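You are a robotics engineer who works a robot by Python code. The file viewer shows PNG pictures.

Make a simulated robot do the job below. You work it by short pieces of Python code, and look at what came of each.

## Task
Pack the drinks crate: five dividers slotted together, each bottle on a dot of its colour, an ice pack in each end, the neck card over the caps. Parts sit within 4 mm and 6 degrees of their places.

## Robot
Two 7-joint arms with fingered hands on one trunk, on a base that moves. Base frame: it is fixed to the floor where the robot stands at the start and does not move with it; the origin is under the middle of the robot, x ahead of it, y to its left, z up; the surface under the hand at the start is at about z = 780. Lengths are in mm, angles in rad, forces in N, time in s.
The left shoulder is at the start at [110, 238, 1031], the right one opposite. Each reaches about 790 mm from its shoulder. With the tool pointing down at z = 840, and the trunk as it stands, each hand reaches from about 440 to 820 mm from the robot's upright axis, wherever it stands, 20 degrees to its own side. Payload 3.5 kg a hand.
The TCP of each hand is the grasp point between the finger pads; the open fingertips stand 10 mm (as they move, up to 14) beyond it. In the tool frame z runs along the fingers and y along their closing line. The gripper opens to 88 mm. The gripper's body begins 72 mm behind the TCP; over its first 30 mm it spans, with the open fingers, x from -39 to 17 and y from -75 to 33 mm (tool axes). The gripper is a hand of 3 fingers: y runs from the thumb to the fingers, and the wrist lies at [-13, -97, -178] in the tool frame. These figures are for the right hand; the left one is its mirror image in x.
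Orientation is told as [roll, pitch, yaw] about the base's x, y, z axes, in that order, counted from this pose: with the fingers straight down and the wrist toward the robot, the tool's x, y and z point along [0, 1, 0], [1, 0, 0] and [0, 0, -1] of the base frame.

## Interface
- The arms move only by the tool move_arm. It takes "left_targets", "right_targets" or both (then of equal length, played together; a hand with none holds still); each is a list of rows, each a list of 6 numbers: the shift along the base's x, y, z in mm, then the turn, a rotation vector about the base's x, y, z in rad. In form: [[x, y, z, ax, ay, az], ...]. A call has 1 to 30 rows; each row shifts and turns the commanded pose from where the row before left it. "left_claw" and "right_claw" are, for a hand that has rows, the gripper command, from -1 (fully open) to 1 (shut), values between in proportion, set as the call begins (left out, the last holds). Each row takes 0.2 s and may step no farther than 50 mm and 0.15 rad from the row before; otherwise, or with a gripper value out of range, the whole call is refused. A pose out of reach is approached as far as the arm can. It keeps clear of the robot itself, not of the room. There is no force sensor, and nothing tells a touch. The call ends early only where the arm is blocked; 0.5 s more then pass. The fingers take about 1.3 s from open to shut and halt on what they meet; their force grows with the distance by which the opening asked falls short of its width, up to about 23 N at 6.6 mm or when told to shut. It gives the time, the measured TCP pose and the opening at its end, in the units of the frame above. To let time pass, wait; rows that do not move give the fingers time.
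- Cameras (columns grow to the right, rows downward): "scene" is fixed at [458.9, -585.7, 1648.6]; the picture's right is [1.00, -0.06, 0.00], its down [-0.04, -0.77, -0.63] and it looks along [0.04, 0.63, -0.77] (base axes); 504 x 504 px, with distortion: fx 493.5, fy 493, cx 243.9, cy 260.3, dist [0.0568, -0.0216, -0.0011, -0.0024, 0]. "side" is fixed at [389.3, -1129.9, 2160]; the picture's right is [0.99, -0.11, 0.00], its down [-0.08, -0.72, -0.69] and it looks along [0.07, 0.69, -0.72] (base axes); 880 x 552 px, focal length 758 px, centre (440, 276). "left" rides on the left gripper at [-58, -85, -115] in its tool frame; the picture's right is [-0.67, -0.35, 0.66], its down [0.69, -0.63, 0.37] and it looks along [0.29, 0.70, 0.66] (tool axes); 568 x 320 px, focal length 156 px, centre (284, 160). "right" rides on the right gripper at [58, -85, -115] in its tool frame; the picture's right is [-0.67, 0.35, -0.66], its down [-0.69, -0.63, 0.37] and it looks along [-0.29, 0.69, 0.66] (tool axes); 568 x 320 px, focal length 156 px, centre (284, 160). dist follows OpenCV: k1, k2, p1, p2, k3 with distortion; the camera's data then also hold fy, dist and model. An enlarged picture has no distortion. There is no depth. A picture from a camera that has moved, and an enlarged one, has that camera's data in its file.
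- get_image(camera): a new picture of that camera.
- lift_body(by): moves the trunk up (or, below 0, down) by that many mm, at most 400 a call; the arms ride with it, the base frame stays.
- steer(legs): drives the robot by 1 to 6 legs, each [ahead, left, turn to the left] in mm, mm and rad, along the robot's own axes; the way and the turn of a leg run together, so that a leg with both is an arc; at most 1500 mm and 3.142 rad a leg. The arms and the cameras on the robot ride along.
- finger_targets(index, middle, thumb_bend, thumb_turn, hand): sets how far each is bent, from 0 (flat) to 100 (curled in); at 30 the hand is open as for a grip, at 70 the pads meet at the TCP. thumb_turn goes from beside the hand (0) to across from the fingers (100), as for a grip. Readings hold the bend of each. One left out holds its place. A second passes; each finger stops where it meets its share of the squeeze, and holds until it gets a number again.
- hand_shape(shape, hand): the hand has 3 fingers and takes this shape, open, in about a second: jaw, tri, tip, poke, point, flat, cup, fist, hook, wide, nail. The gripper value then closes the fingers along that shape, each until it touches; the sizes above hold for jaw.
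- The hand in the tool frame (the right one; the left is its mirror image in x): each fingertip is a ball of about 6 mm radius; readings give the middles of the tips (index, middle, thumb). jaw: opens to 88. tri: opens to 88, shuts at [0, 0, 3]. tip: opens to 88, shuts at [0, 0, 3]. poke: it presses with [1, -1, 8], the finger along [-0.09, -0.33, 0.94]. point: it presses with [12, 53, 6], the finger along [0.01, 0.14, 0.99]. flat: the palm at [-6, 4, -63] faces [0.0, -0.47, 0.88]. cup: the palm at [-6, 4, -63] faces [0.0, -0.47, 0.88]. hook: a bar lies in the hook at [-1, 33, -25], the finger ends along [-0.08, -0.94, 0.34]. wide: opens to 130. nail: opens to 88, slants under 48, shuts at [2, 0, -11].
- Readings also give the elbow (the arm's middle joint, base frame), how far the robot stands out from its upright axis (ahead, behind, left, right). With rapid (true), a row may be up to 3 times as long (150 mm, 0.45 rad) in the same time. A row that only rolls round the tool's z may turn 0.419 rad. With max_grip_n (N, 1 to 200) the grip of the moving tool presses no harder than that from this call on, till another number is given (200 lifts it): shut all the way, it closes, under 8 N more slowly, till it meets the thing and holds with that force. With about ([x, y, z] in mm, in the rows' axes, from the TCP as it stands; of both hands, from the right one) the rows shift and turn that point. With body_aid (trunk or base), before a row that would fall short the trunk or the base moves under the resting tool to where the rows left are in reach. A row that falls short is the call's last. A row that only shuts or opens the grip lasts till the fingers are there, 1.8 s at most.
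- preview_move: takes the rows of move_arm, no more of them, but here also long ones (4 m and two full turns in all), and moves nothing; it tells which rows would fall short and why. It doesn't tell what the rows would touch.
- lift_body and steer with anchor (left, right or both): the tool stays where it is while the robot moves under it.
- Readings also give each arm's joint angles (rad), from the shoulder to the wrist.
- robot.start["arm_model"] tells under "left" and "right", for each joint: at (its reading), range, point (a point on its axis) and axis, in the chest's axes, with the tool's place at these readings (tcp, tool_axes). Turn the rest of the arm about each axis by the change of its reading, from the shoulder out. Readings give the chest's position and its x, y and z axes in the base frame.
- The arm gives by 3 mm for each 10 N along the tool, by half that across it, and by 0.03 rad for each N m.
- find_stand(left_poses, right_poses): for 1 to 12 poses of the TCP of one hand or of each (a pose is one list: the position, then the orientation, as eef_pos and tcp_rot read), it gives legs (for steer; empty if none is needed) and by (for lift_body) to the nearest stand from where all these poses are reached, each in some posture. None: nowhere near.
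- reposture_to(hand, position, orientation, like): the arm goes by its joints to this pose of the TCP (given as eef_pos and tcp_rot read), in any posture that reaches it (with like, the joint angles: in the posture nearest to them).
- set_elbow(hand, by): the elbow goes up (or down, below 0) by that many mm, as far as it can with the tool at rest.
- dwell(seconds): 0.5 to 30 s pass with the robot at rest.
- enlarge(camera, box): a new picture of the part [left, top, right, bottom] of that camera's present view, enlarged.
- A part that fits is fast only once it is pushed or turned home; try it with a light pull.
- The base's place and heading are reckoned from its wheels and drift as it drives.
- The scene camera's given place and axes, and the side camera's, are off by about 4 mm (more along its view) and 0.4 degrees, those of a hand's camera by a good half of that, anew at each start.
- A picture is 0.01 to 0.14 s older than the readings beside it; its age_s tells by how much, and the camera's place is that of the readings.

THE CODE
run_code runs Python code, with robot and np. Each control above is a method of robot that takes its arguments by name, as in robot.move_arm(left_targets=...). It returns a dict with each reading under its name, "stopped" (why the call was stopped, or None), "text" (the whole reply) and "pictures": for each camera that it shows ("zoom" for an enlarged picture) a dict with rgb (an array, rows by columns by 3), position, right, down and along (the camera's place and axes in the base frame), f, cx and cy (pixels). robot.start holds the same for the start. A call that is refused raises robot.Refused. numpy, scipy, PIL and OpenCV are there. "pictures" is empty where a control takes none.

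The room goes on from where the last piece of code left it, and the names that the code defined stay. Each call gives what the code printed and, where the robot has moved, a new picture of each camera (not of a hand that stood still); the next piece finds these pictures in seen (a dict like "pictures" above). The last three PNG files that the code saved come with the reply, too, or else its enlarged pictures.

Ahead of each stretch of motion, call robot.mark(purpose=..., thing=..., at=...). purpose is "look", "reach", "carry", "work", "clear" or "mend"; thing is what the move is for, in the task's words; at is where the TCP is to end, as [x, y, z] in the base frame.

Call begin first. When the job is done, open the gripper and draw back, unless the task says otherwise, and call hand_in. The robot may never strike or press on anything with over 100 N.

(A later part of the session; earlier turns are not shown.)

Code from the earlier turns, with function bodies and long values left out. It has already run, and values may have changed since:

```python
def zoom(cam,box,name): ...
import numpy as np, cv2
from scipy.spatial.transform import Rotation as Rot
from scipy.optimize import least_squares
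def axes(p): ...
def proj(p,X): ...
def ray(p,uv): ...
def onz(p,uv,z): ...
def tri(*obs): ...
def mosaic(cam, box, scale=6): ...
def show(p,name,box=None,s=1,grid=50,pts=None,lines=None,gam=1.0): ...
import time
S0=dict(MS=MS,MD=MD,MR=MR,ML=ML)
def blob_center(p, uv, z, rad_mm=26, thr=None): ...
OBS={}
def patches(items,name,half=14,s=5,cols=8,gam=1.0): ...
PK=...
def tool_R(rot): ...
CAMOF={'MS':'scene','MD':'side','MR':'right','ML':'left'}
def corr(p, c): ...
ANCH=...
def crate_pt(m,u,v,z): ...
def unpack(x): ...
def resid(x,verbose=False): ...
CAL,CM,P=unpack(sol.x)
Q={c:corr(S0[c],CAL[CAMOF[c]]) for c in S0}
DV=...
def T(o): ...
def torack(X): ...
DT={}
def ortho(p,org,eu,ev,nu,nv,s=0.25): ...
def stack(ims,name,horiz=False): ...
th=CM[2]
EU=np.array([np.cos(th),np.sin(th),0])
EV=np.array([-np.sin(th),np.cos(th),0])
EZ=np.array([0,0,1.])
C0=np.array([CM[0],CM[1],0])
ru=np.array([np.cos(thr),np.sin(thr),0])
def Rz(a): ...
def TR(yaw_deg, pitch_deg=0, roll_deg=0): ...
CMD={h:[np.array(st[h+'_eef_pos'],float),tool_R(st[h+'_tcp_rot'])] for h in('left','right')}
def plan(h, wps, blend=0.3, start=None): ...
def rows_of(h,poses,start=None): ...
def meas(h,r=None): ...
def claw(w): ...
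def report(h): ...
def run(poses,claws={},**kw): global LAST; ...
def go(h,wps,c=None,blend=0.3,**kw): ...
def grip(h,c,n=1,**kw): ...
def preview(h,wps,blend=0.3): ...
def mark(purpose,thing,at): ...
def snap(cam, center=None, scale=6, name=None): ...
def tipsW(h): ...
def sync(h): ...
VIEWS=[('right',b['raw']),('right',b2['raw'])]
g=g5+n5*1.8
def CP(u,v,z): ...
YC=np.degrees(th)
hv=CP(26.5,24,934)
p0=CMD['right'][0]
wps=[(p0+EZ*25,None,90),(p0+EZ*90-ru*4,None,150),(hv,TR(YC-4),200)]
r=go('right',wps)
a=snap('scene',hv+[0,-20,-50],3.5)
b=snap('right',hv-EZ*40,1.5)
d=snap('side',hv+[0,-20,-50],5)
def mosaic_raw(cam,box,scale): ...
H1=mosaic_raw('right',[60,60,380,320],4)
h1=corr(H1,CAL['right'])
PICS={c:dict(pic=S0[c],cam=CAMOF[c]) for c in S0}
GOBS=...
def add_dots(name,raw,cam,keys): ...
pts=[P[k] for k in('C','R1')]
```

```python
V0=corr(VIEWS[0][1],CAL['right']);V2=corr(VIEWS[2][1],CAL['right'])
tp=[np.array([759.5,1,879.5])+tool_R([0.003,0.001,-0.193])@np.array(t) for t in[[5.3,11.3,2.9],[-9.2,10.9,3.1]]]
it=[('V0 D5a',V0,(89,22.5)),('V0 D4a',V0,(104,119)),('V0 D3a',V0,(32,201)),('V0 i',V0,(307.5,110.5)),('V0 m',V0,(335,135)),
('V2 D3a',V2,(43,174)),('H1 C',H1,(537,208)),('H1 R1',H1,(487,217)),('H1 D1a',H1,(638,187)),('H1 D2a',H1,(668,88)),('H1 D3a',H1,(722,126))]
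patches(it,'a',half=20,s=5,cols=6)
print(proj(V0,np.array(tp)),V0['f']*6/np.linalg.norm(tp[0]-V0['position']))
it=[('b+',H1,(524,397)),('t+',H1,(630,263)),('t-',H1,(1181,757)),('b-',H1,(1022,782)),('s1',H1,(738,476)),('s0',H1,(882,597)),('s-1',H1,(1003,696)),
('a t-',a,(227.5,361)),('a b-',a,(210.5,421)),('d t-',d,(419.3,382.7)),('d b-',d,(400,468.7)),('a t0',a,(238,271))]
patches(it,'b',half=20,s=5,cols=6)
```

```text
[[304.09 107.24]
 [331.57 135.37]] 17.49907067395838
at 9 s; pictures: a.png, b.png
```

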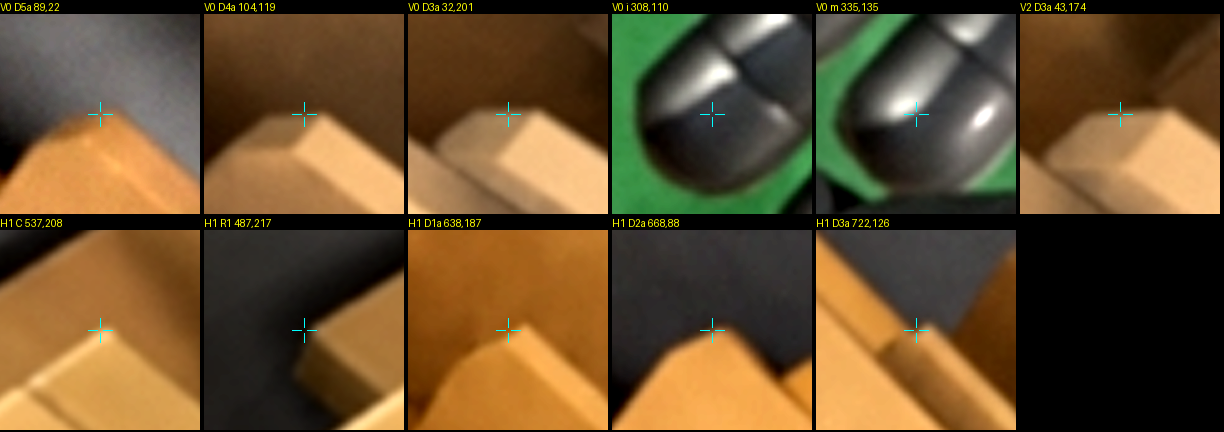

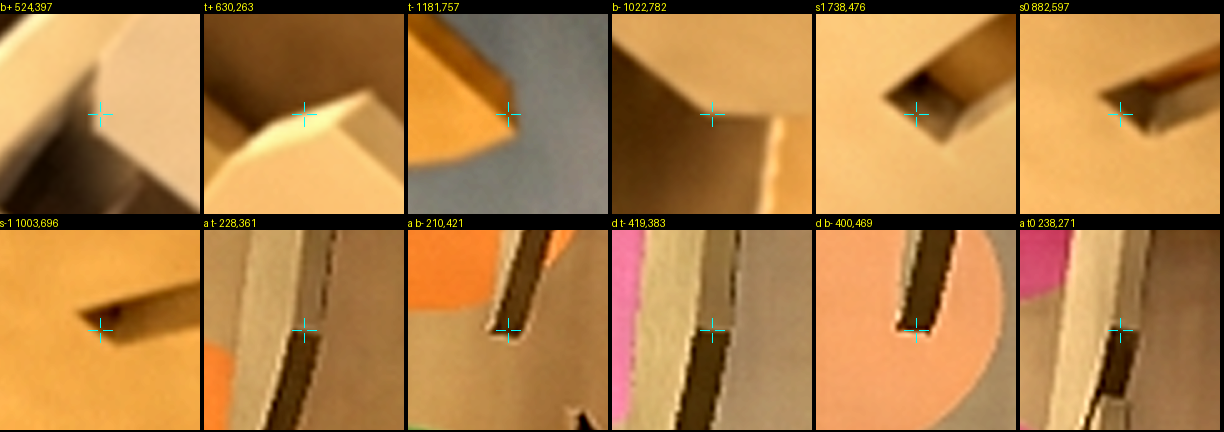

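```python
PICS['V0']=dict(pic=VIEWS[0][1],cam='right');PICS['V2']=dict(pic=VIEWS[2][1],cam='right')
for k,(o1,o2) in DV.items():
    for nm,o in(('D%da'%k,o1),('D%db'%k,o2)):
        for c,uv in o.items():GOBS.append((c,nm,np.array(uv,float),1.0))
        P[nm]=T(o)[0]
for c,k,uv in[('V0','D5a',(89.9,23.7)),('V0','D4a',(105.1,122.2)),('V0','D3a',(33.8,205.3)),('V2','D3a',(48.2,179.1)),
  ('H1','C',(538,207.2)),('H1','R1',(489.4,216.8)),('H1','D1a',(639.4,187.3)),('H1','D2a',(670.4,87.6)),('H1','D3a',(722.8,126))]:
    GOBS.append((c,k,np.array(uv,float),1.0))
GANCH=[(c,X,np.array(uv,float),4.0) for c,X,uv in ANCH]+[('V0',tp[0],np.array([308.1,110.5]),2.0),('V0',tp[1],np.array([335.4,135.6]),2.0)]
PN={}
def BA(verbose=True):
    global CAL,CM,P,PN,Q,th,EU,EV,C0,YC
    fr=sorted({k for _,k,_,_ in GOBS if isinstance(k,str) and k not in('A','B','C','D','Ab','Bb','Cb','Db')})
    hp=[n for n,v in PICS.items() if v['cam'] in('left','right')]
    cn=['scene','side','right','left']
    x0=np.concatenate([CAL[n] for n in cn]+[CM]+[P[k] for k in fr]+[PN.get(n,np.zeros(6)) for n in hp])
    def un(x):
        cams={n:x[6*i:6*i+6] for i,n in enumerate(cn)};m=x[24:33]
        Pp={k:x[33+3*i:36+3*i] for i,k in enumerate(fr)};o=33+3*len(fr)
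        pn={n:x[o+6*i:o+6*i+6] for i,n in enumerate(hp)}
        cx,cy,t_,pitch,zf,a_,b_,zt,z0=m
        for i in range(3):
            for j in range(4): Pp[('dot',i,j)]=crate_pt(m,(i-1)*pitch,(j-1.5)*pitch,zf)
        for k,(su,sv) in dict(A=(-1,-1),B=(1,-1),C=(1,1),D=(-1,1)).items():
            Pp[k]=crate_pt(m,su*a_,sv*b_,zt);Pp[k+'b']=crate_pt(m,su*a_,sv*b_,z0)
        return cams,m,Pp,pn
    byp={n:[o for o in GOBS if o[0]==n] for n in PICS}
    def res(x,vb=False):
        cams,m,Pp,pn=un(x);r=[]
        for n,v in PICS.items():
            q=corr(v['pic'],cams[v['cam']]+pn.get(n,0))
            ob=byp[n];an=[o for o in GANCH if o[0]==n]
            if not ob and not an: continue
            X=np.array([Pp[o[1]] for o in ob]+[o[1] for o in an]);e=proj(q,X)-np.array([o[2] for o in ob+an])
            r+=list((e/np.array([o[3] for o in ob+an])[:,None]).ravel())
            if vb:
                for o,ee in zip(ob+an,e):
                    if np.abs(ee).max()>1.5:print(n,o[1],ee)
        for n,c in cams.items():
            s=1 if n in('scene','side') else 0.55
            r+=list(c[:3]/(np.array([3,3,5])*s))+list(c[3:]/(0.005*s))
        for n,c in pn.items(): r+=list(c[:3]/0.4)+list(c[3:]/0.0015)
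        zc=[Pp[k][2] for k in fr if k.startswith('cap')]
        r+=list((np.array(zc)-np.mean(zc))/0.1)+[(Pp['R1'][2]-Pp['R2'][2])/0.1,(Pp['K1'][2]-Pp['K2'][2])/0.1,(m[8]-780)/3]
        return np.array(r)
    s=least_squares(res,x0,x_scale='jac',loss='soft_l1',max_nfev=30)
    if verbose:res(s.x,True)
    CAL,CM,P,PN=un(s.x)
    Q={n:corr(v['pic'],CAL[v['cam']]+PN.get(n,0)) for n,v in PICS.items()}
    th=CM[2];EU=np.array([np.cos(th),np.sin(th),0]);EV=np.array([-np.sin(th),np.cos(th),0]);C0=np.array([CM[0],CM[1],0]);YC=np.degrees(th)
    sd=np.sqrt(np.diag(np.linalg.inv(s.jac.T@s.jac)))
    for n,c in CAL.items():print(n,c[:3],np.degrees(c[3:]))
    for n,c in PN.items():print('  ',n,c[:3],np.degrees(c[3:]))
    print('crate',CM,YC,'sd',sd[24:33])
BA()
for k in P:
    if isinstance(k,str) and k[0] in'DRK':print(k,P[k])
def recal(q): 
    raw=q.get('raw',q);o=corr(raw,CAL[q['cam']]);o['raw']=raw;o['cam']=q['cam'];return o
def fit_pose(obs,X0,R0,verbose=True):
    def f(x):
        R=Rot.from_rotvec(x[3:]).as_matrix()@R0
        return np.concatenate([proj(p,X0+x[:3]+R@np.array(m,float))-np.array(uv) for p,m,uv in obs])
    s=least_squares(f,np.zeros(6),loss='soft_l1',x_scale=[1,1,1,.01,.01,.01])
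    if verbose:print('res',s.fun.round(1))
    return X0+s.x[:3],Rot.from_rotvec(s.x[3:]).as_matrix()@R0
def RC(): return np.array([EU,EV,EZ]).T
def tocrate(X): return (np.asarray(X)-C0)@RC()
a=recal(a);d=recal(d);h1=Q['H1']
obs=[(h1,(-1.5,101.25,-61),(523,400.8)),(h1,(-1.5,101.25,0),(636.2,265.2)),(h1,(1.5,101.25,0),(643,258.2)),(h1,(-1.5,-101.25,0),(1183,760.8)),(h1,(-1.5,-101.25,-61),(1021.2,782)),
(h1,(-1.5,53,-31),(737.4,477.3)),(h1,(-1.5,0,-31),(882.5,597.5)),(h1,(-1.5,-53,-31),(1002.4,696)),
(a,(0,-101.25,0),(228.3,361.2)),(a,(0,-101.25,-61),(209.7,421.8)),(d,(0,-101.25,0),(419.3,382.3)),(d,(0,-101.25,-61),(399.6,468.9)),(a,(0,-48.5,0),(238.4,270.8))]
Xd,Rd=fit_pose(obs,CP(26.5,0,943),RC())
print(tocrate(Xd),np.degrees(Rot.from_matrix(RC().T@Rd).as_rotvec()))
p,R=meas('right');print('in tool',R.T@(Xd-p),(R.T@Rd).round(3))
```

```text
MS [ 395.4   339.45 1049.05] [-0.17 -2.33]
MS [ 509.1  -144.4  1060.85] [-2.51  3.57]
MD [ 494.51  335.64 1047.06] [-2.45  0.77]
MD [ 509.1  -144.4  1060.85] [-3.14  1.18]
ML R2 [-0.48 -1.83]
ML cap20 [-1.68 -1.09]
V0 [771.61   4.04 876.6 ] [ 0.01 -3.26]
scene [-3.36  3.32 -0.19] [-0.13  0.5  -0.1 ]
side [ 0.28  0.72 -2.11] [ 0.02  0.16 -0.28]
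right [-3.25 -0.25 -0.47] [0.08 0.02 0.24]
left [-2.78 -1.09 -1.92] [ 0.21  0.01 -0.06]
   MR [0.4  0.01 0.06] [ 0.01  0.08 -0.01]
   ML [-0.09 -0.05 -0.03] [ 0.04  0.   -0.02]
   H1 [-0.15  0.07  0.14] [-0.   -0.03  0.07]
   V0 [ 0.05 -0.19 -0.03] [ 0.03  0.   -0.  ]
   V2 [-0.38  0.08 -0.19] [-0.01 -0.03  0.  ]
crate [495.56 -39.03  -0.15  53.04 788.77  85.77 140.99 863.46 780.61] -8.390527867323913 sd [0.47 0.55 0.   0.09 0.81 0.16 0.25 0.73 0.89]
D1a [650.31  70.04 848.79]
D1b [625.71 -78.38 848.79]
D2a [717.78  86.47 844.65]
D2b [ 685.12 -113.93  843.84]
D3a [716.9   59.05 848.74]
D3b [692.56 -89.11 848.08]
D4a [745.15  54.44 848.78]
D4b [720.93 -93.69 848.39]
D5a [770.95  74.03 849.11]
D5b [ 731.85 -125.02  848.97]
K1 [ 605.3  -125.41  791.35]
K2 [ 755.04 -150.    791.35]
R1 [641.32 111.64 788.08]
R2 [798.66  86.08 788.06]
D [431.28 112.96 863.46]
Db [431.28 112.96 780.61]
res [ 0.5  1.   0.8 -0.   2.3  0.4  0.6  0.1 -2.6 -1.5 -1.4  0.5 -0.7  0.4 -1.1  0.3 -0.5 -1.1  0.2 -0.6  0.3 -1.6  0.5 -0.8  0.5 -1.1]
[ 25.2   -1.91 944.5 ] [ 1.01  7.52 -1.69]
in tool [-22.71   2.94  -8.96] [[ 0.04  1.   -0.01]
 [ 0.99 -0.04  0.13]
 [ 0.13 -0.02 -0.99]]
at 9 s; pictures: none, as the robot has not moved
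```

```python
def f(x):
    R=Rot.from_rotvec(x[3:6]).as_matrix()@Rd;out=[]
    for p_,m,uv in obs:
        m=np.array(m,float)
        if abs(m[1])>100:m[1]=np.sign(m[1])*x[6]
        if m[2]==-61:m[2]=-x[7]
        if m[2]==-31:m[2]=-x[8]
        m[0]*=x[9]/3
        out.append(proj(p_,Xd+x[:3]+R@m)-np.array(uv))
    return np.concatenate(out)
s=least_squares(f,[0,0,0,0,0,0,101.25,61,31,3],x_scale='jac');print(s.x,s.fun.round(1))
Xd,Rd=Xd+s.x[:3],Rot.from_rotvec(s.x[3:6]).as_matrix()@Rd
print(tocrate(Xd),np.degrees(Rot.from_matrix(RC().T@Rd).as_rotvec()))
DH=s.x[7];SL=s.x[8];LH=s.x[6]
def div_outline(long):
    L=LH+2.5 if long else 77.3
    if long:
        o=[(-L+2.5,-DH),(-L,-DH+5),(-L,-5),(-L+2.5,0)]
        for c in(-53,0,53):o+=[(c-4.5,0),(c-2,-5),(c-2,-SL),(c+2,-SL),(c+2,-5),(c+4.5,0)]
        o+=[(L-2.5,0),(L,-5),(L,-DH+5),(L-2.5,-DH)]
    else:
        o=[(-L+2.5,0),(-L,-5),(-L,-DH+5),(-L+2.5,-DH)]
        for c in(-26.5,26.5):o+=[(c-4.5,-DH),(c-2,-DH+5),(c-2,-DH+SL),(c+2,-DH+SL),(c+2,-DH+5),(c+4.5,-DH)]
        o+=[(L-2.5,-DH),(L,-DH+5),(L,-5),(L-2.5,0)]
    return np.array(o+[o[0]])
def div_lines(X,R,long):
    o=div_outline(long)
    return [([X+R@np.array([n,l,h]) for l,h in o],c) for n,c in((-1.5,(0,255,255)),(1.5,(255,0,255)))]
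show(h1,'a',box=[480,220,1220,820],s=1.8,lines=div_lines(Xd,Rd,True))
show(a,'b',box=[150,60,350,460],s=3,lines=div_lines(Xd,Rd,True))
```

```text
[  0.19  -0.16  -0.57  -0.     0.01  -0.   101.69  60.14  30.3    2.76] [ 0.2 -0.1 -0.5 -0.4  0.3  0.5  0.3  0.2 -0.4 -0.3 -0.2  0.1  0.3  0.  -0.   0.1 -0.4  0.4 -0.4 -0.   0.5  0.1 -0.1 -0.4  0.8 -0.3]
[ 25.41  -2.04 943.93] [ 0.94  7.95 -1.75]
at 9 s; pictures: a.png, b.png
```

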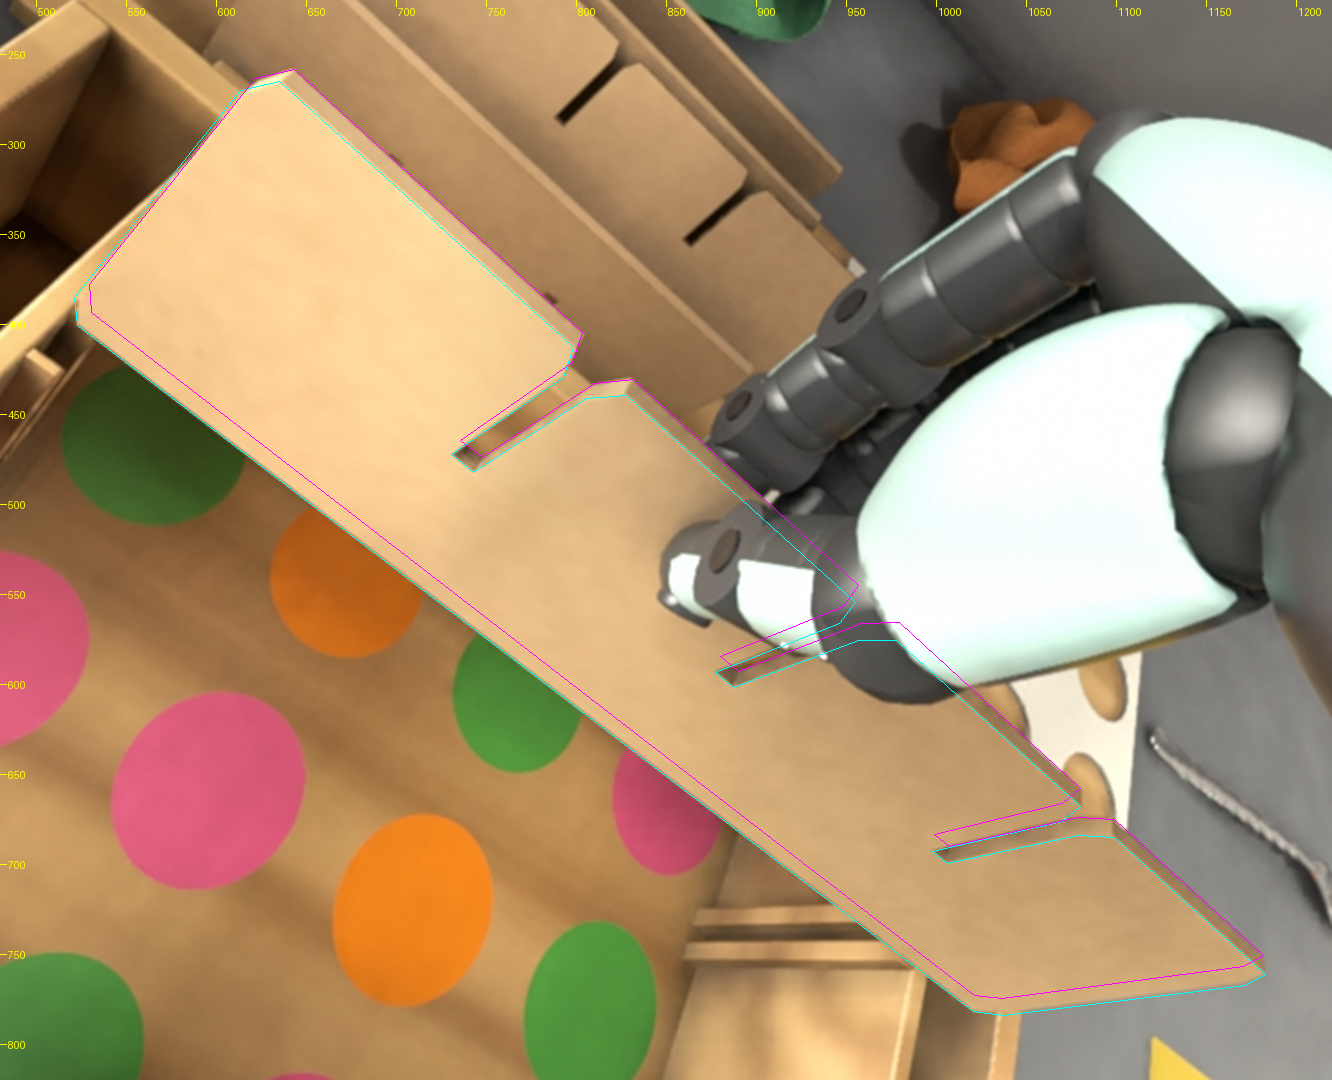

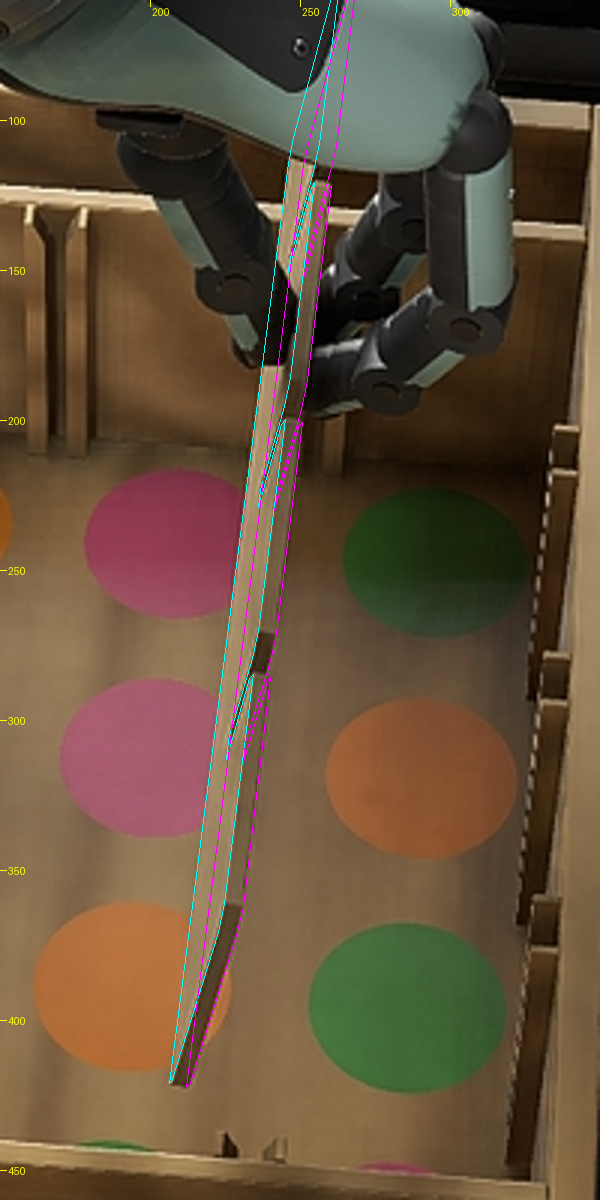

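```python
HELD={}
def hold(h,X,Ro):
    p,R=meas(h);HELD[h]=(R.T@(X-p),R.T@Ro)
def hand_for(h,X,Ro):
    t,S=HELD[h];R=Ro@S.T;return X-R@t,R
def held_now(h):
    p,R=meas(h);t,S=HELD[h];return p+R@t,R@S
from scipy.optimize import minimize
from scipy.ndimage import map_coordinates
def grad_of(p,sig):
    im=cv2.GaussianBlur(np.sqrt(p['rgb'].astype(np.float32)/255+0.02),(0,0),sig)
    return np.gradient(im,axis=1),np.gradient(im,axis=0)
def prism_edges(o,t,step=2.5):
    # samples on both outlines, with the normals of the two faces that meet there
    S=[]
    area=np.sum(o[:-1,0]*o[1:,1]-o[1:,0]*o[:-1,1])
    for p0,p1 in zip(o[:-1],o[1:]):
        dl=p1-p0;L=np.linalg.norm(dl);dl=dl/L;nn=np.array([dl[1],-dl[0]])*np.sign(area)
        n=max(1,int(L/step))
        for s in(np.arange(n)+0.5)/n:
            q=p0+(p1-p0)*s
            for sg in(-1,1):S.append([sg*t/2,q[0],q[1],0,dl[0],dl[1],sg,0,0,0,nn[0],nn[1]])
    return np.array(S)
def edge_fit(pics,S,X,R,sigs=(2.0,1.0,0.4),starts=None,pivot=None,prior=None):
    pivot=X if pivot is None else pivot
    def pose(x):
        Dr=Rot.from_rotvec(x[3:]*0.015).as_matrix();return pivot+Dr@(X-pivot)+x[:3],Dr@R
    def mk(sig):
        G=[]
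        for p in pics:
            ppm=p['f']/np.linalg.norm(X-p['position']);gx,gy=grad_of(p,max(0.7,sig*ppm));G.append((gx,gy,max(0.7,sig*ppm)))
        def cost(x):
            Xx,Rx=pose(x);W=Xx+S[:,:3]@Rx.T;Tn=S[:,3:6]@Rx.T;c=0
            for p,(gx,gy,sp) in zip(pics,G):
                V=p['position']-W;f1=np.sum(V*(S[:,6:9]@Rx.T),1)>0;f2=np.sum(V*(S[:,9:12]@Rx.T),1)>0
                w=np.where(f1^f2,1.0,np.where(f1&f2,0.4,0));k=w>0
                uv=proj(p,W[k]);tv=proj(p,W[k]+Tn[k])-uv;tv/=np.linalg.norm(tv,axis=1,keepdims=True)+1e-9
                m=(uv-0.5).astype(np.float32)
                ax=np.stack([map_coordinates(gx[...,i],[m[:,1],m[:,0]],order=1) for i in range(3)],1)
                ay=np.stack([map_coordinates(gy[...,i],[m[:,1],m[:,0]],order=1) for i in range(3)],1)
                gn=np.linalg.norm(ax*tv[:,1:]-ay*tv[:,:1],axis=1)*sp;gt=np.linalg.norm(ax*tv[:,:1]+ay*tv[:,1:],axis=1)*sp
                c-=np.sum(w[k]*np.tanh(np.maximum(gn-gt,0)/0.06))/np.sum(w[k])
            return c+(0 if prior is None else 0.002*np.sum((x/prior)**2))
        return cost
    xs=[np.zeros(6)] if starts is None else [np.array(s,float) for s in starts]
    for n,sig in enumerate(sigs):
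        c=mk(sig)
        if len(xs)>6: xs=sorted(xs,key=c)[:6]
        rs=[minimize(c,x,method='Nelder-Mead',options=dict(initial_simplex=np.vstack([x,x+np.eye(6)*max(sig,0.5)]),xatol=0.03,fatol=1e-4,maxfev=500)) for x in xs]
        rs.sort(key=lambda r:r.fun);xs=[r.x for r in rs[:3 if n==0 else 2]]
    print('edge score',[round(r.fun,3) for r in rs],xs[0])
    return pose(xs[0])
SLONG=prism_edges(div_outline(True),3);SSHORT=prism_edges(div_outline(False),3)
t0=time.time()
Xe,Re=edge_fit([h1,a,d],SLONG,Xd,Rd,sigs=(0.8,0.4))
print(tocrate(Xe),np.degrees(Rot.from_matrix(RC().T@Re).as_rotvec()),time.time()-t0)
hold('right',Xd,Rd);sync('right')
pg,Rg=hand_for('right',CP(26.5,0,CM[7]+3+60),RC())
mark('carry','long divider',pg)
r=go('right',[(pg,Rg,50)])
print(r['right_fingertips'])
Xn,Rn=held_now('right')
a=snap('scene',Xn-EZ*35,3.5);b=snap('right',Xn-EZ*30,1.5);d=snap('side',Xn-EZ*35,5)
Xe,Re=edge_fit([a,b,d],SLONG,Xn,Rn,sigs=(0.8,0.4))
print(tocrate(Xe),np.degrees(Rot.from_matrix(RC().T@Re).as_rotvec()))
show(a,'a',s=2,lines=div_lines(Xe,Re,True));show(b,'b',s=2,lines=div_lines(Xe,Re,True))
```

```text
edge score [np.float64(-1.65)] [-0.37  0.25  0.52  0.2  -0.42  0.34]
[ 25.01  -1.85 944.45] [ 1.15  7.62 -1.44] 2.6970150470733643
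right t 9.9 stopped None pos [523.7 -22.  916.4] err [-0.35 -1.8  -1.07] rot err deg [-0.38 -0.08  0.23] open 0.0 elbow [397.5, -285.8, 1162.5]
[[5.4, 3.6, 3.1], [-9.2, 6.3, 3.0], [-0.4, -5.5, 2.2]]
edge score [np.float64(-1.657)] [-0.27  0.44 -0.91  0.61 -0.04 -0.13]
[ 26.15  -1.37 924.62] [ 0.16 -0.1   0.12]
at 10 s; pictures: scene, right, side, a.png, b.png
```

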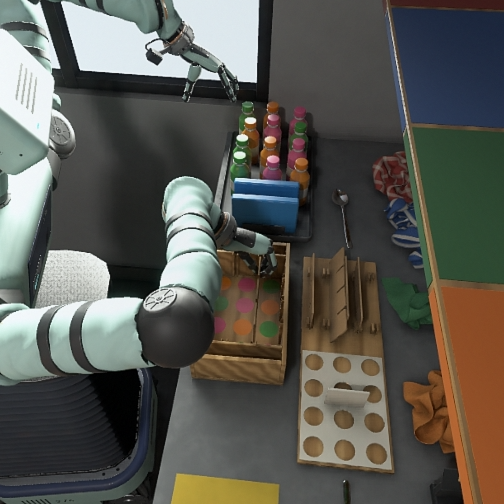

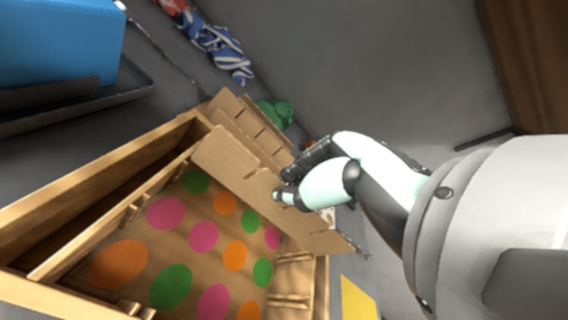

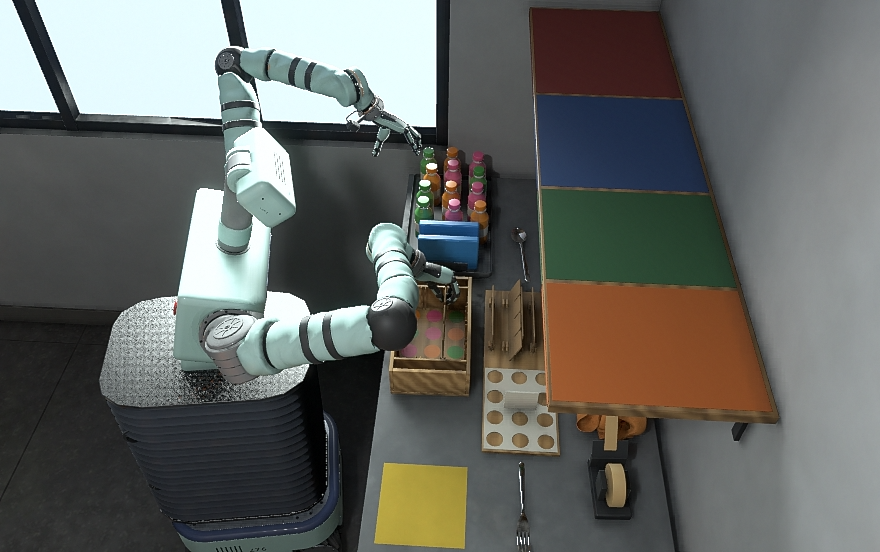

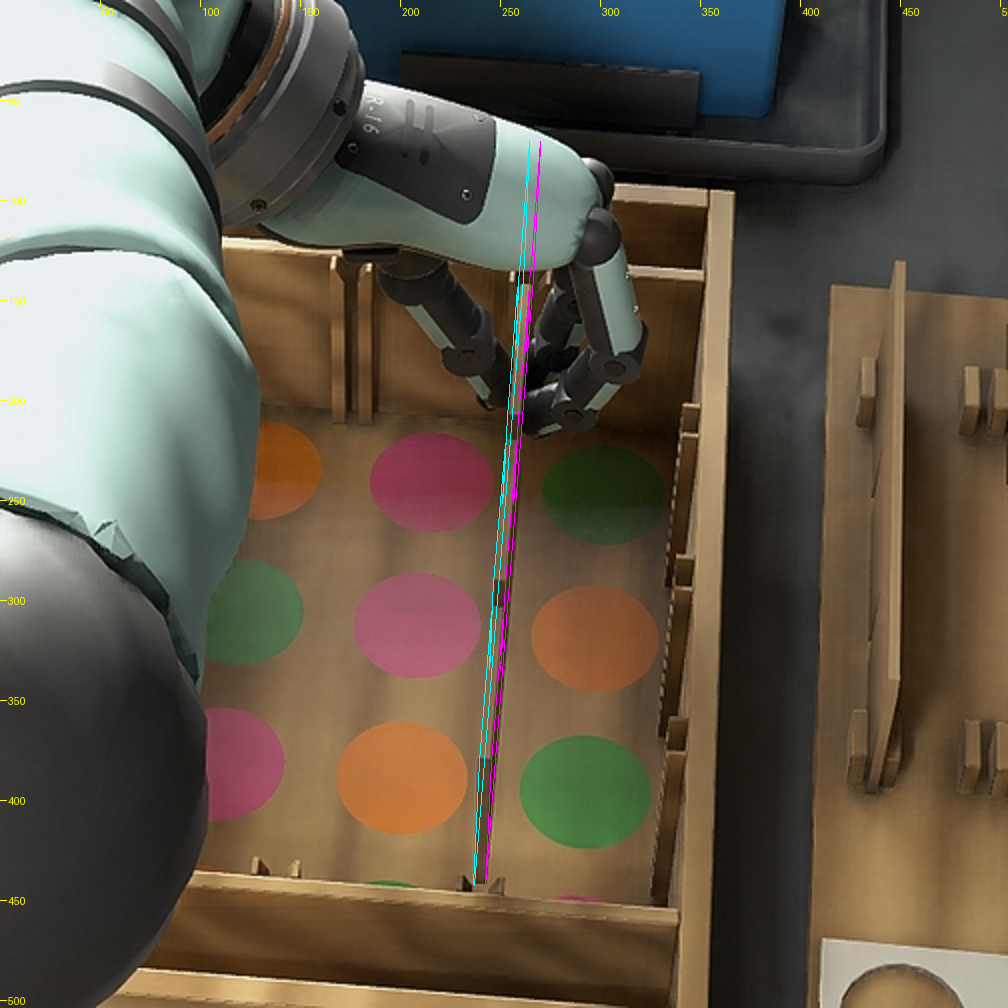

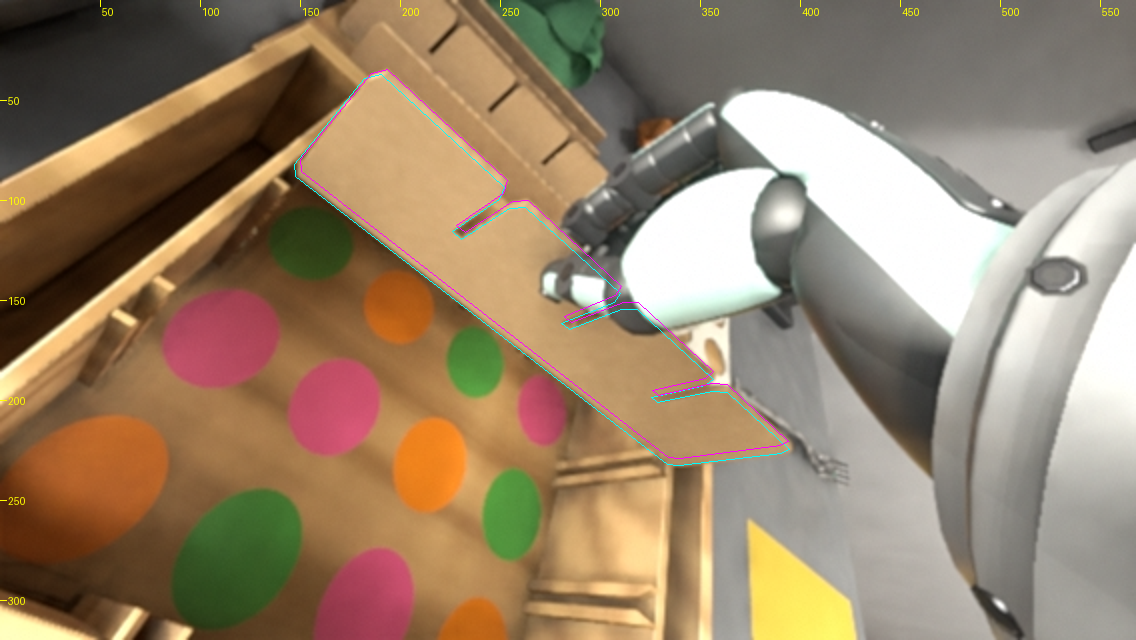

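```python
sync('right')
ZD=CM[4]+60
p1,R1_=hand_for('right',CP(26.5,0,922),RC());p2,_=hand_for('right',CP(26.5,0,ZD+0.3),RC())
mark('carry','long divider',p2)
r=go('right',[(p1,R1_,12),(p1-EZ*14,None,35),(p2+EZ*6,None,70),(p2,None,30)])
print(r['right_fingertips'])
def check_div(long,show_=True,sc_=3.5,sigs=(0.8,0.4),starts=None,pivot=None):
    global a,b,d
    Xn,Rn=held_now('right')
    a=snap('scene',Xn-EZ*35,sc_);b=snap('right',Xn-EZ*30,1.5);d=snap('side',Xn-EZ*35,5)
    Xe,Re=edge_fit([a,b,d],SLONG if long else SSHORT,Xn,Rn,sigs=sigs,starts=starts,pivot=pivot)
    Rref=RC() if long else RC()@Rz(np.pi/2)
    print('divider in crate',tocrate(Xe),np.degrees(RC().T@Rot.from_matrix(Re@Rref.T).as_rotvec()))
    if show_:show(a,'a',s=2,lines=div_lines(Xe,Re,long));show(b,'b',s=2,lines=div_lines(Xe,Re,long))
    return Xe,Re
Xe,Re=check_div(True)
```

```text
right t 12.4 stopped None pos [523.4 -20.5 841.1] err [-0.65 -0.3   1.01] rot err deg [ 0.16 -0.01  0.01] open 0.0 elbow [404.1, -261.8, 1144.1]
[[5.4, 3.6, 3.1], [-9.2, 6.3, 3.0], [0.6, -4.2, 1.9]]
edge score [np.float64(-1.334)] [ 0.15  1.14 -0.7   0.09  1.01  0.03]
divider in crate [ 25.88   0.73 849.33] [0.11 0.89 0.03]
at 12 s; pictures: scene, right, side, a.png, b.png
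```

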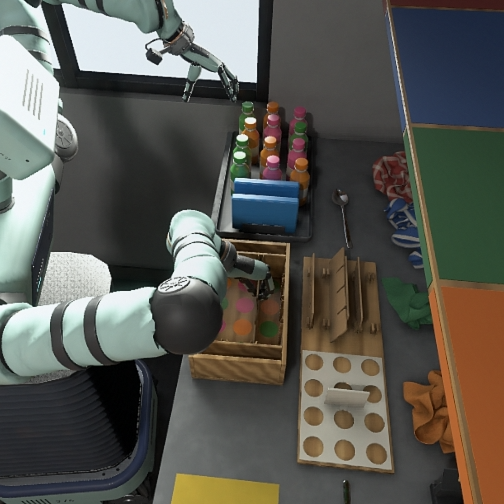

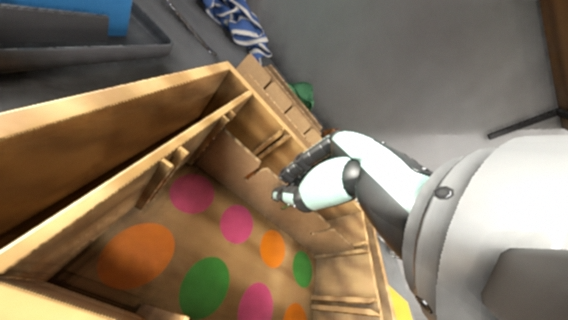

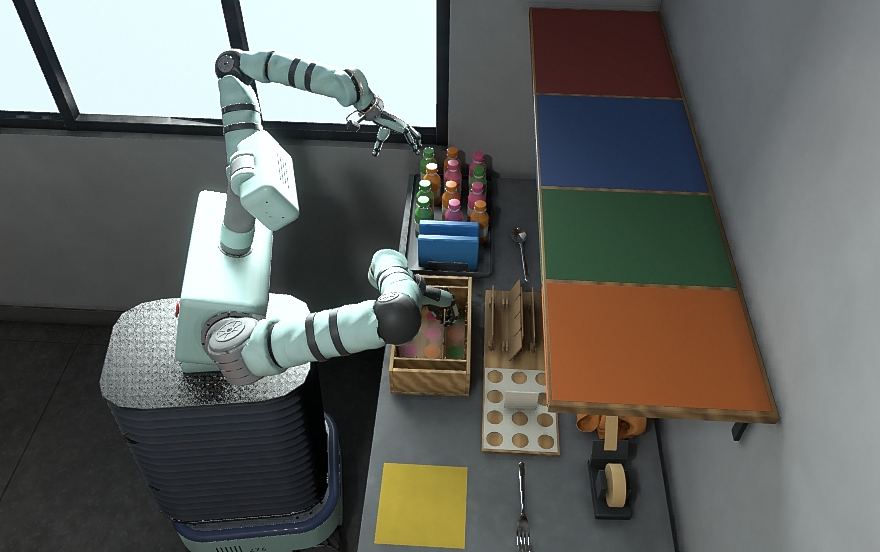

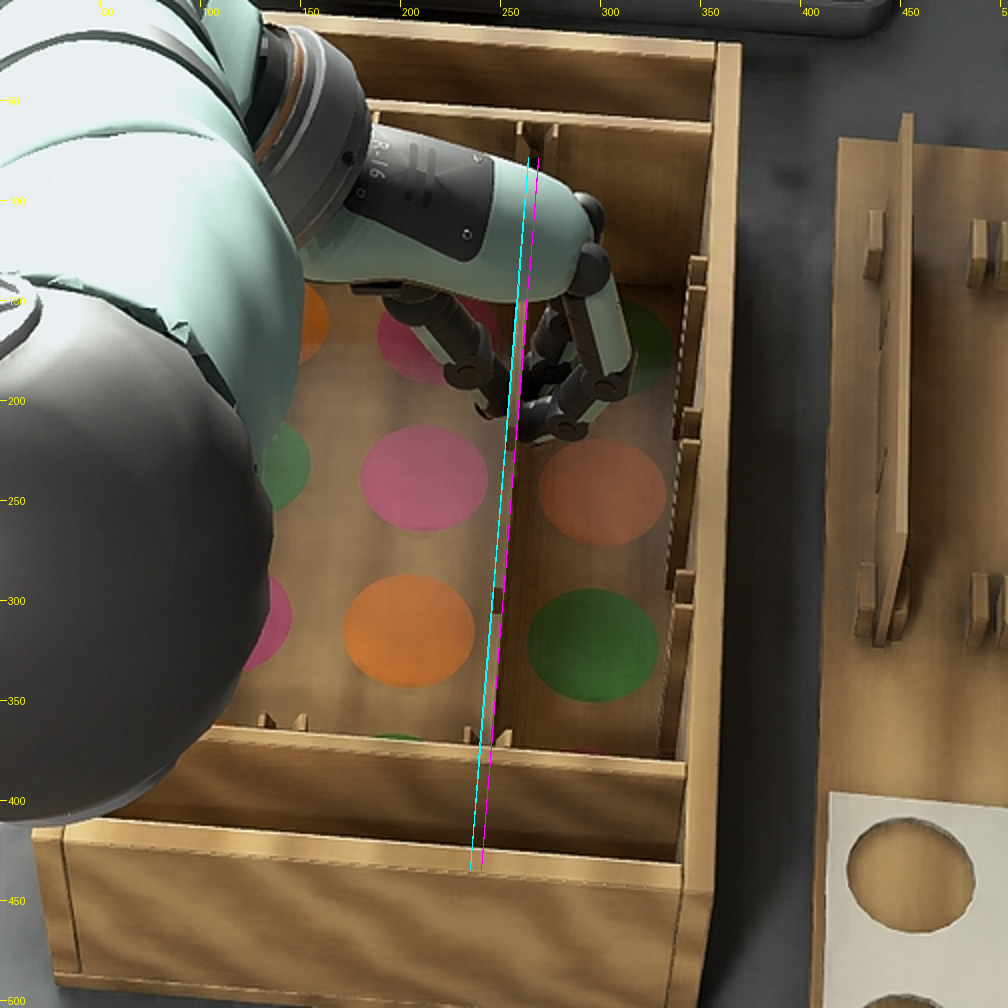

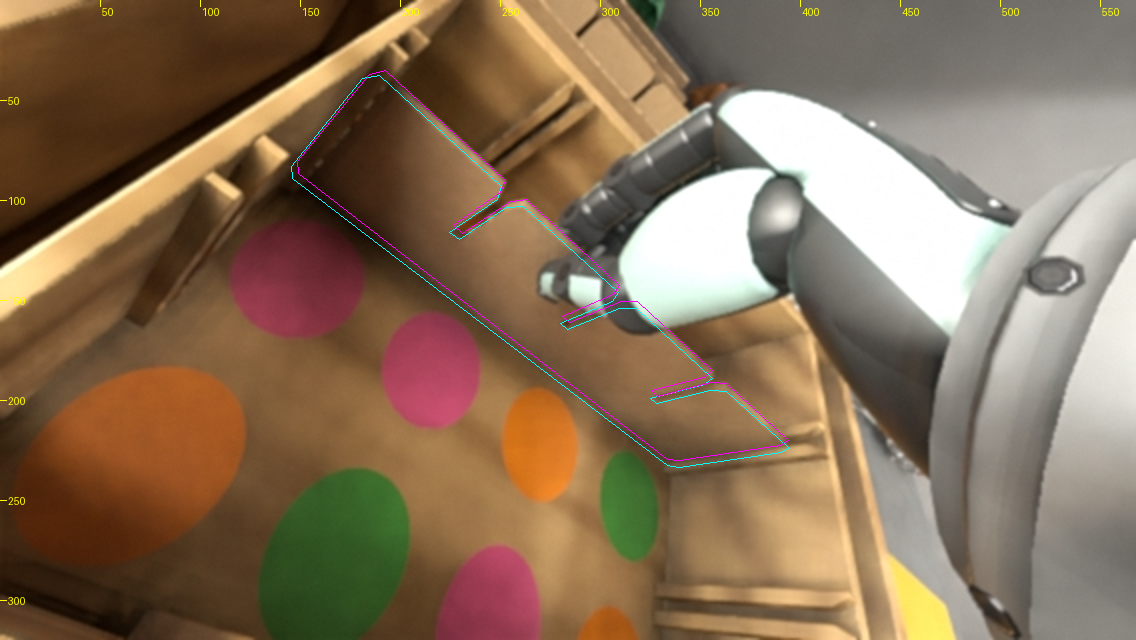

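```python
thr=np.arctan2(*(P['R2']-P['R1'])[1::-1]);YR=np.degrees(thr)
ru=np.array([np.cos(thr),np.sin(thr),0]);rv=np.array([-np.sin(thr),np.cos(thr),0])
def RP(u,v,z): return np.array([P['R1'][0],P['R1'][1],0])+ru*u+rv*v+EZ*z
def tor(X): q=torack(X);q[2]=X[2];return q
for k in('D1a','D1b','D2a','D2b','D3a','D3b','D4a','D4b'):print(k,tor(P[k]))
p0=CMD['right'][0].copy()
mark('work','long divider',p0-EZ*1.5)
go('right',[(p0-EZ*1.5,None,10)],blend=0.05)
mark('clear','long divider',p0+EZ*45)
grip('right',claw(12))
hov=RP(78,-17,866)
mark('reach','long divider',hov)
r=go('right',[(p0+EZ*50,None,130),(hov+EZ*28-ru*15,TR(YR,-15),220),(hov,None,100)])
print(r['right_fingertips'],[tor(t) for t in tipsW('right')])
a=snap('scene',hov-EZ*20,5);b=snap('right',hov-EZ*15,2)
DL=[[P['D%da'%k],P['D%db'%k]] for k in(1,2,3,4)]
show(a,'a',s=2,pts=tipsW('right'),lines=DL,gam=0.7);show(b,'b',s=2,pts=tipsW('right'),lines=DL,gam=0.7)
```

```text
D1a [ 15.54 -39.62 848.79]
D1b [  15.07 -190.06  848.79]
D2a [ 79.51 -12.58 844.65]
D2b [  79.42 -215.63  843.84]
D3a [ 83.03 -39.79 848.74]
D3b [  82.77 -189.93  848.08]
D4a [111.66 -39.81 848.78]
D4b [ 111.51 -189.91  848.39]
right t 12.8 stopped None pos [523.7 -18.4 840.7] err [-0.35  1.8   2.11] rot err deg [ 0.16 -0.01  0.13] open 0.0 elbow [402.6, -259.5, 1144.2]
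right t 14.0 stopped None pos [523.5 -18.3 840.4] err [-0.55  1.9   1.81] rot err deg [ 0.16 -0.01  0.13] open 11.0 elbow [402.6, -259.5, 1144.2]
right t 16.4 stopped None pos [717.   83.6 865.3] err [ 1.42  1.25 -0.7 ] rot err deg [ 0.04 -0.08 -0.04] open 11.3 elbow [406.2, -133.9, 1076.5]
[[5.3, 11.6, 3.9], [-8.9, 11.6, 2.3], [-0.2, -12.1, 1.8]] [array([ 91.42, -10.25, 864.55]), array([ 90.99, -24.45, 866.09]), array([ 67.98, -15.73, 860.42])]
at 16 s; pictures: scene, right, side, a.png, b.png
```

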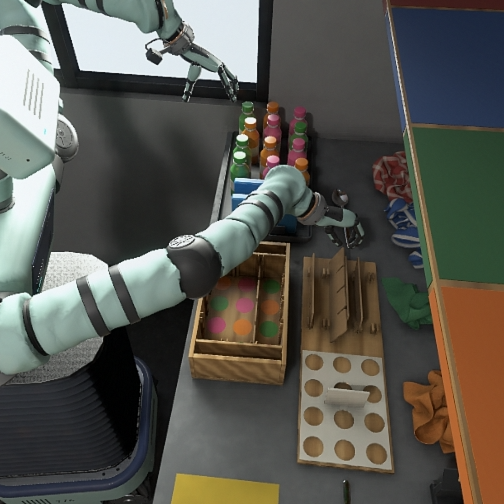

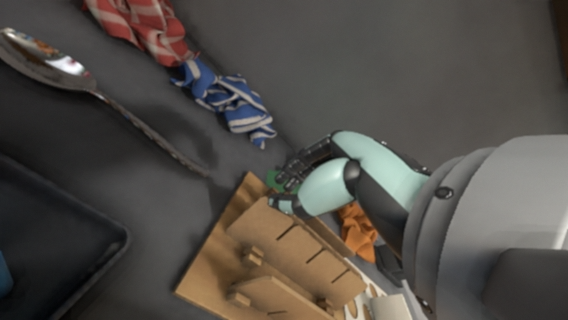

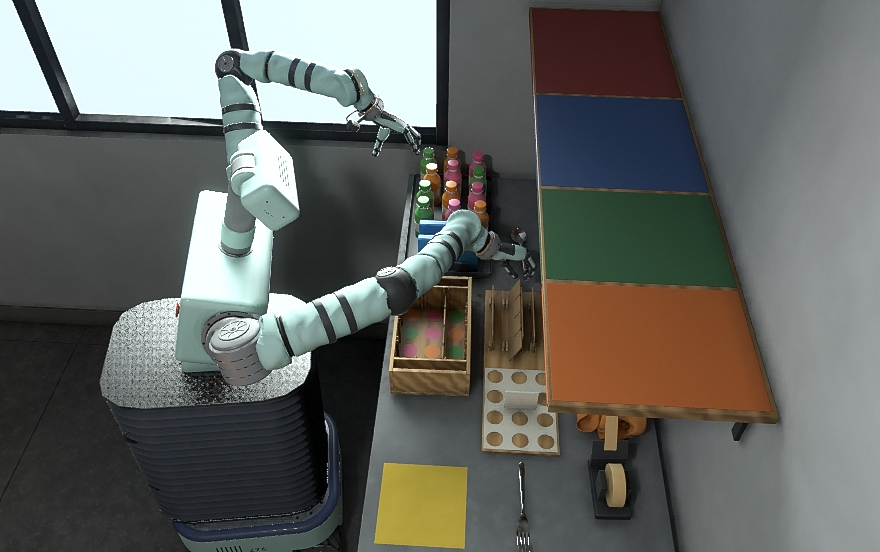

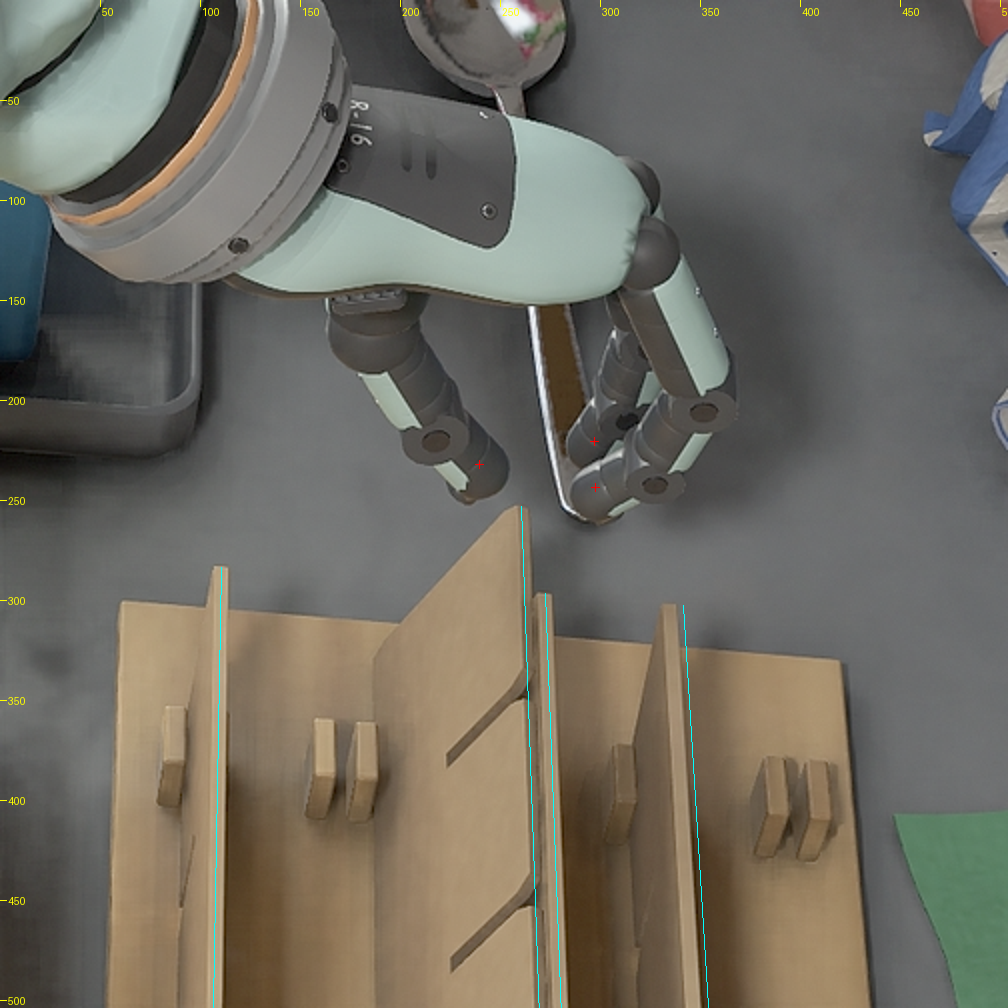

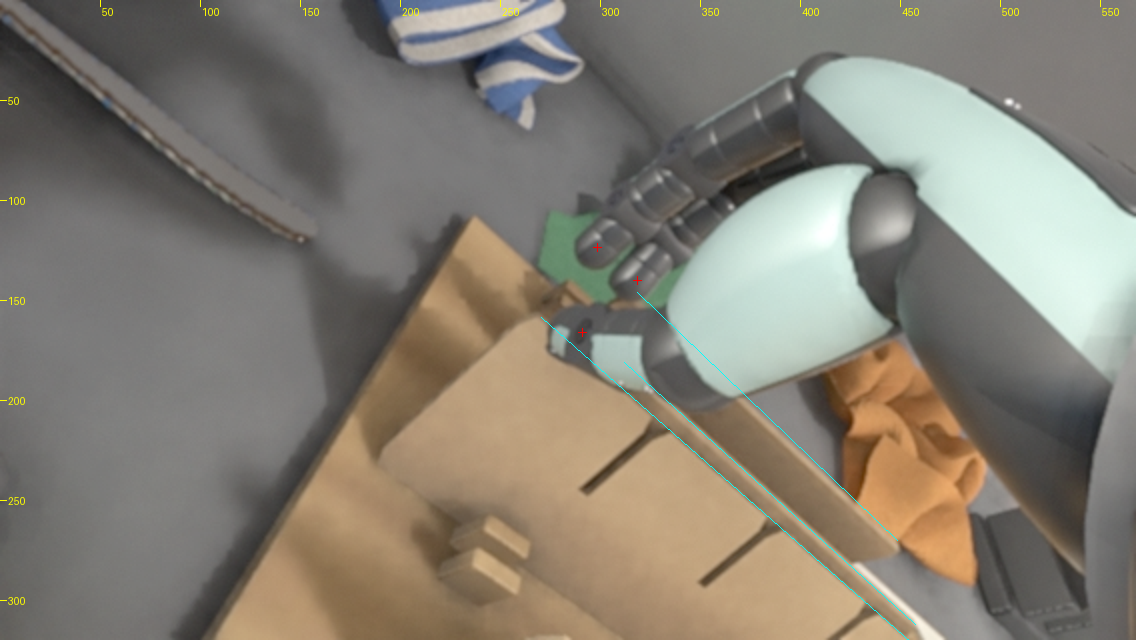

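```python
sync('right')
g=RP(77.5,-18,839.5);g2=RP(48,-18,840.5)
mark('work','long divider',g2)
r=go('right',[(g+EZ*14,TR(YR,-15),45),(g,None,45),(g2,None,35)],blend=0.2)
print([tor(t) for t in tipsW('right')])
a=snap('scene',RP(60,-90,830),4.5);b=snap('right',RP(55,-40,830),1.5)
show(a,'a',s=2,pts=tipsW('right'),lines=DL,gam=0.7);show(b,'b',s=2,pts=tipsW('right'),lines=DL,gam=0.7)
```

```text
right t 18.5 stopped None pos [683.4  84.8 841.8] err [-2.41 -1.38  1.3 ] rot err deg [ 0.13 -0.21 -0.12] open 11.3 elbow [405.9, -144.0, 1082.6]
[array([ 58.07, -14.47, 841.09]), array([ 57.62, -28.67, 842.59]), array([ 34.63, -19.91, 836.89])]
at 18 s; pictures: scene, right, side, a.png, b.png
```

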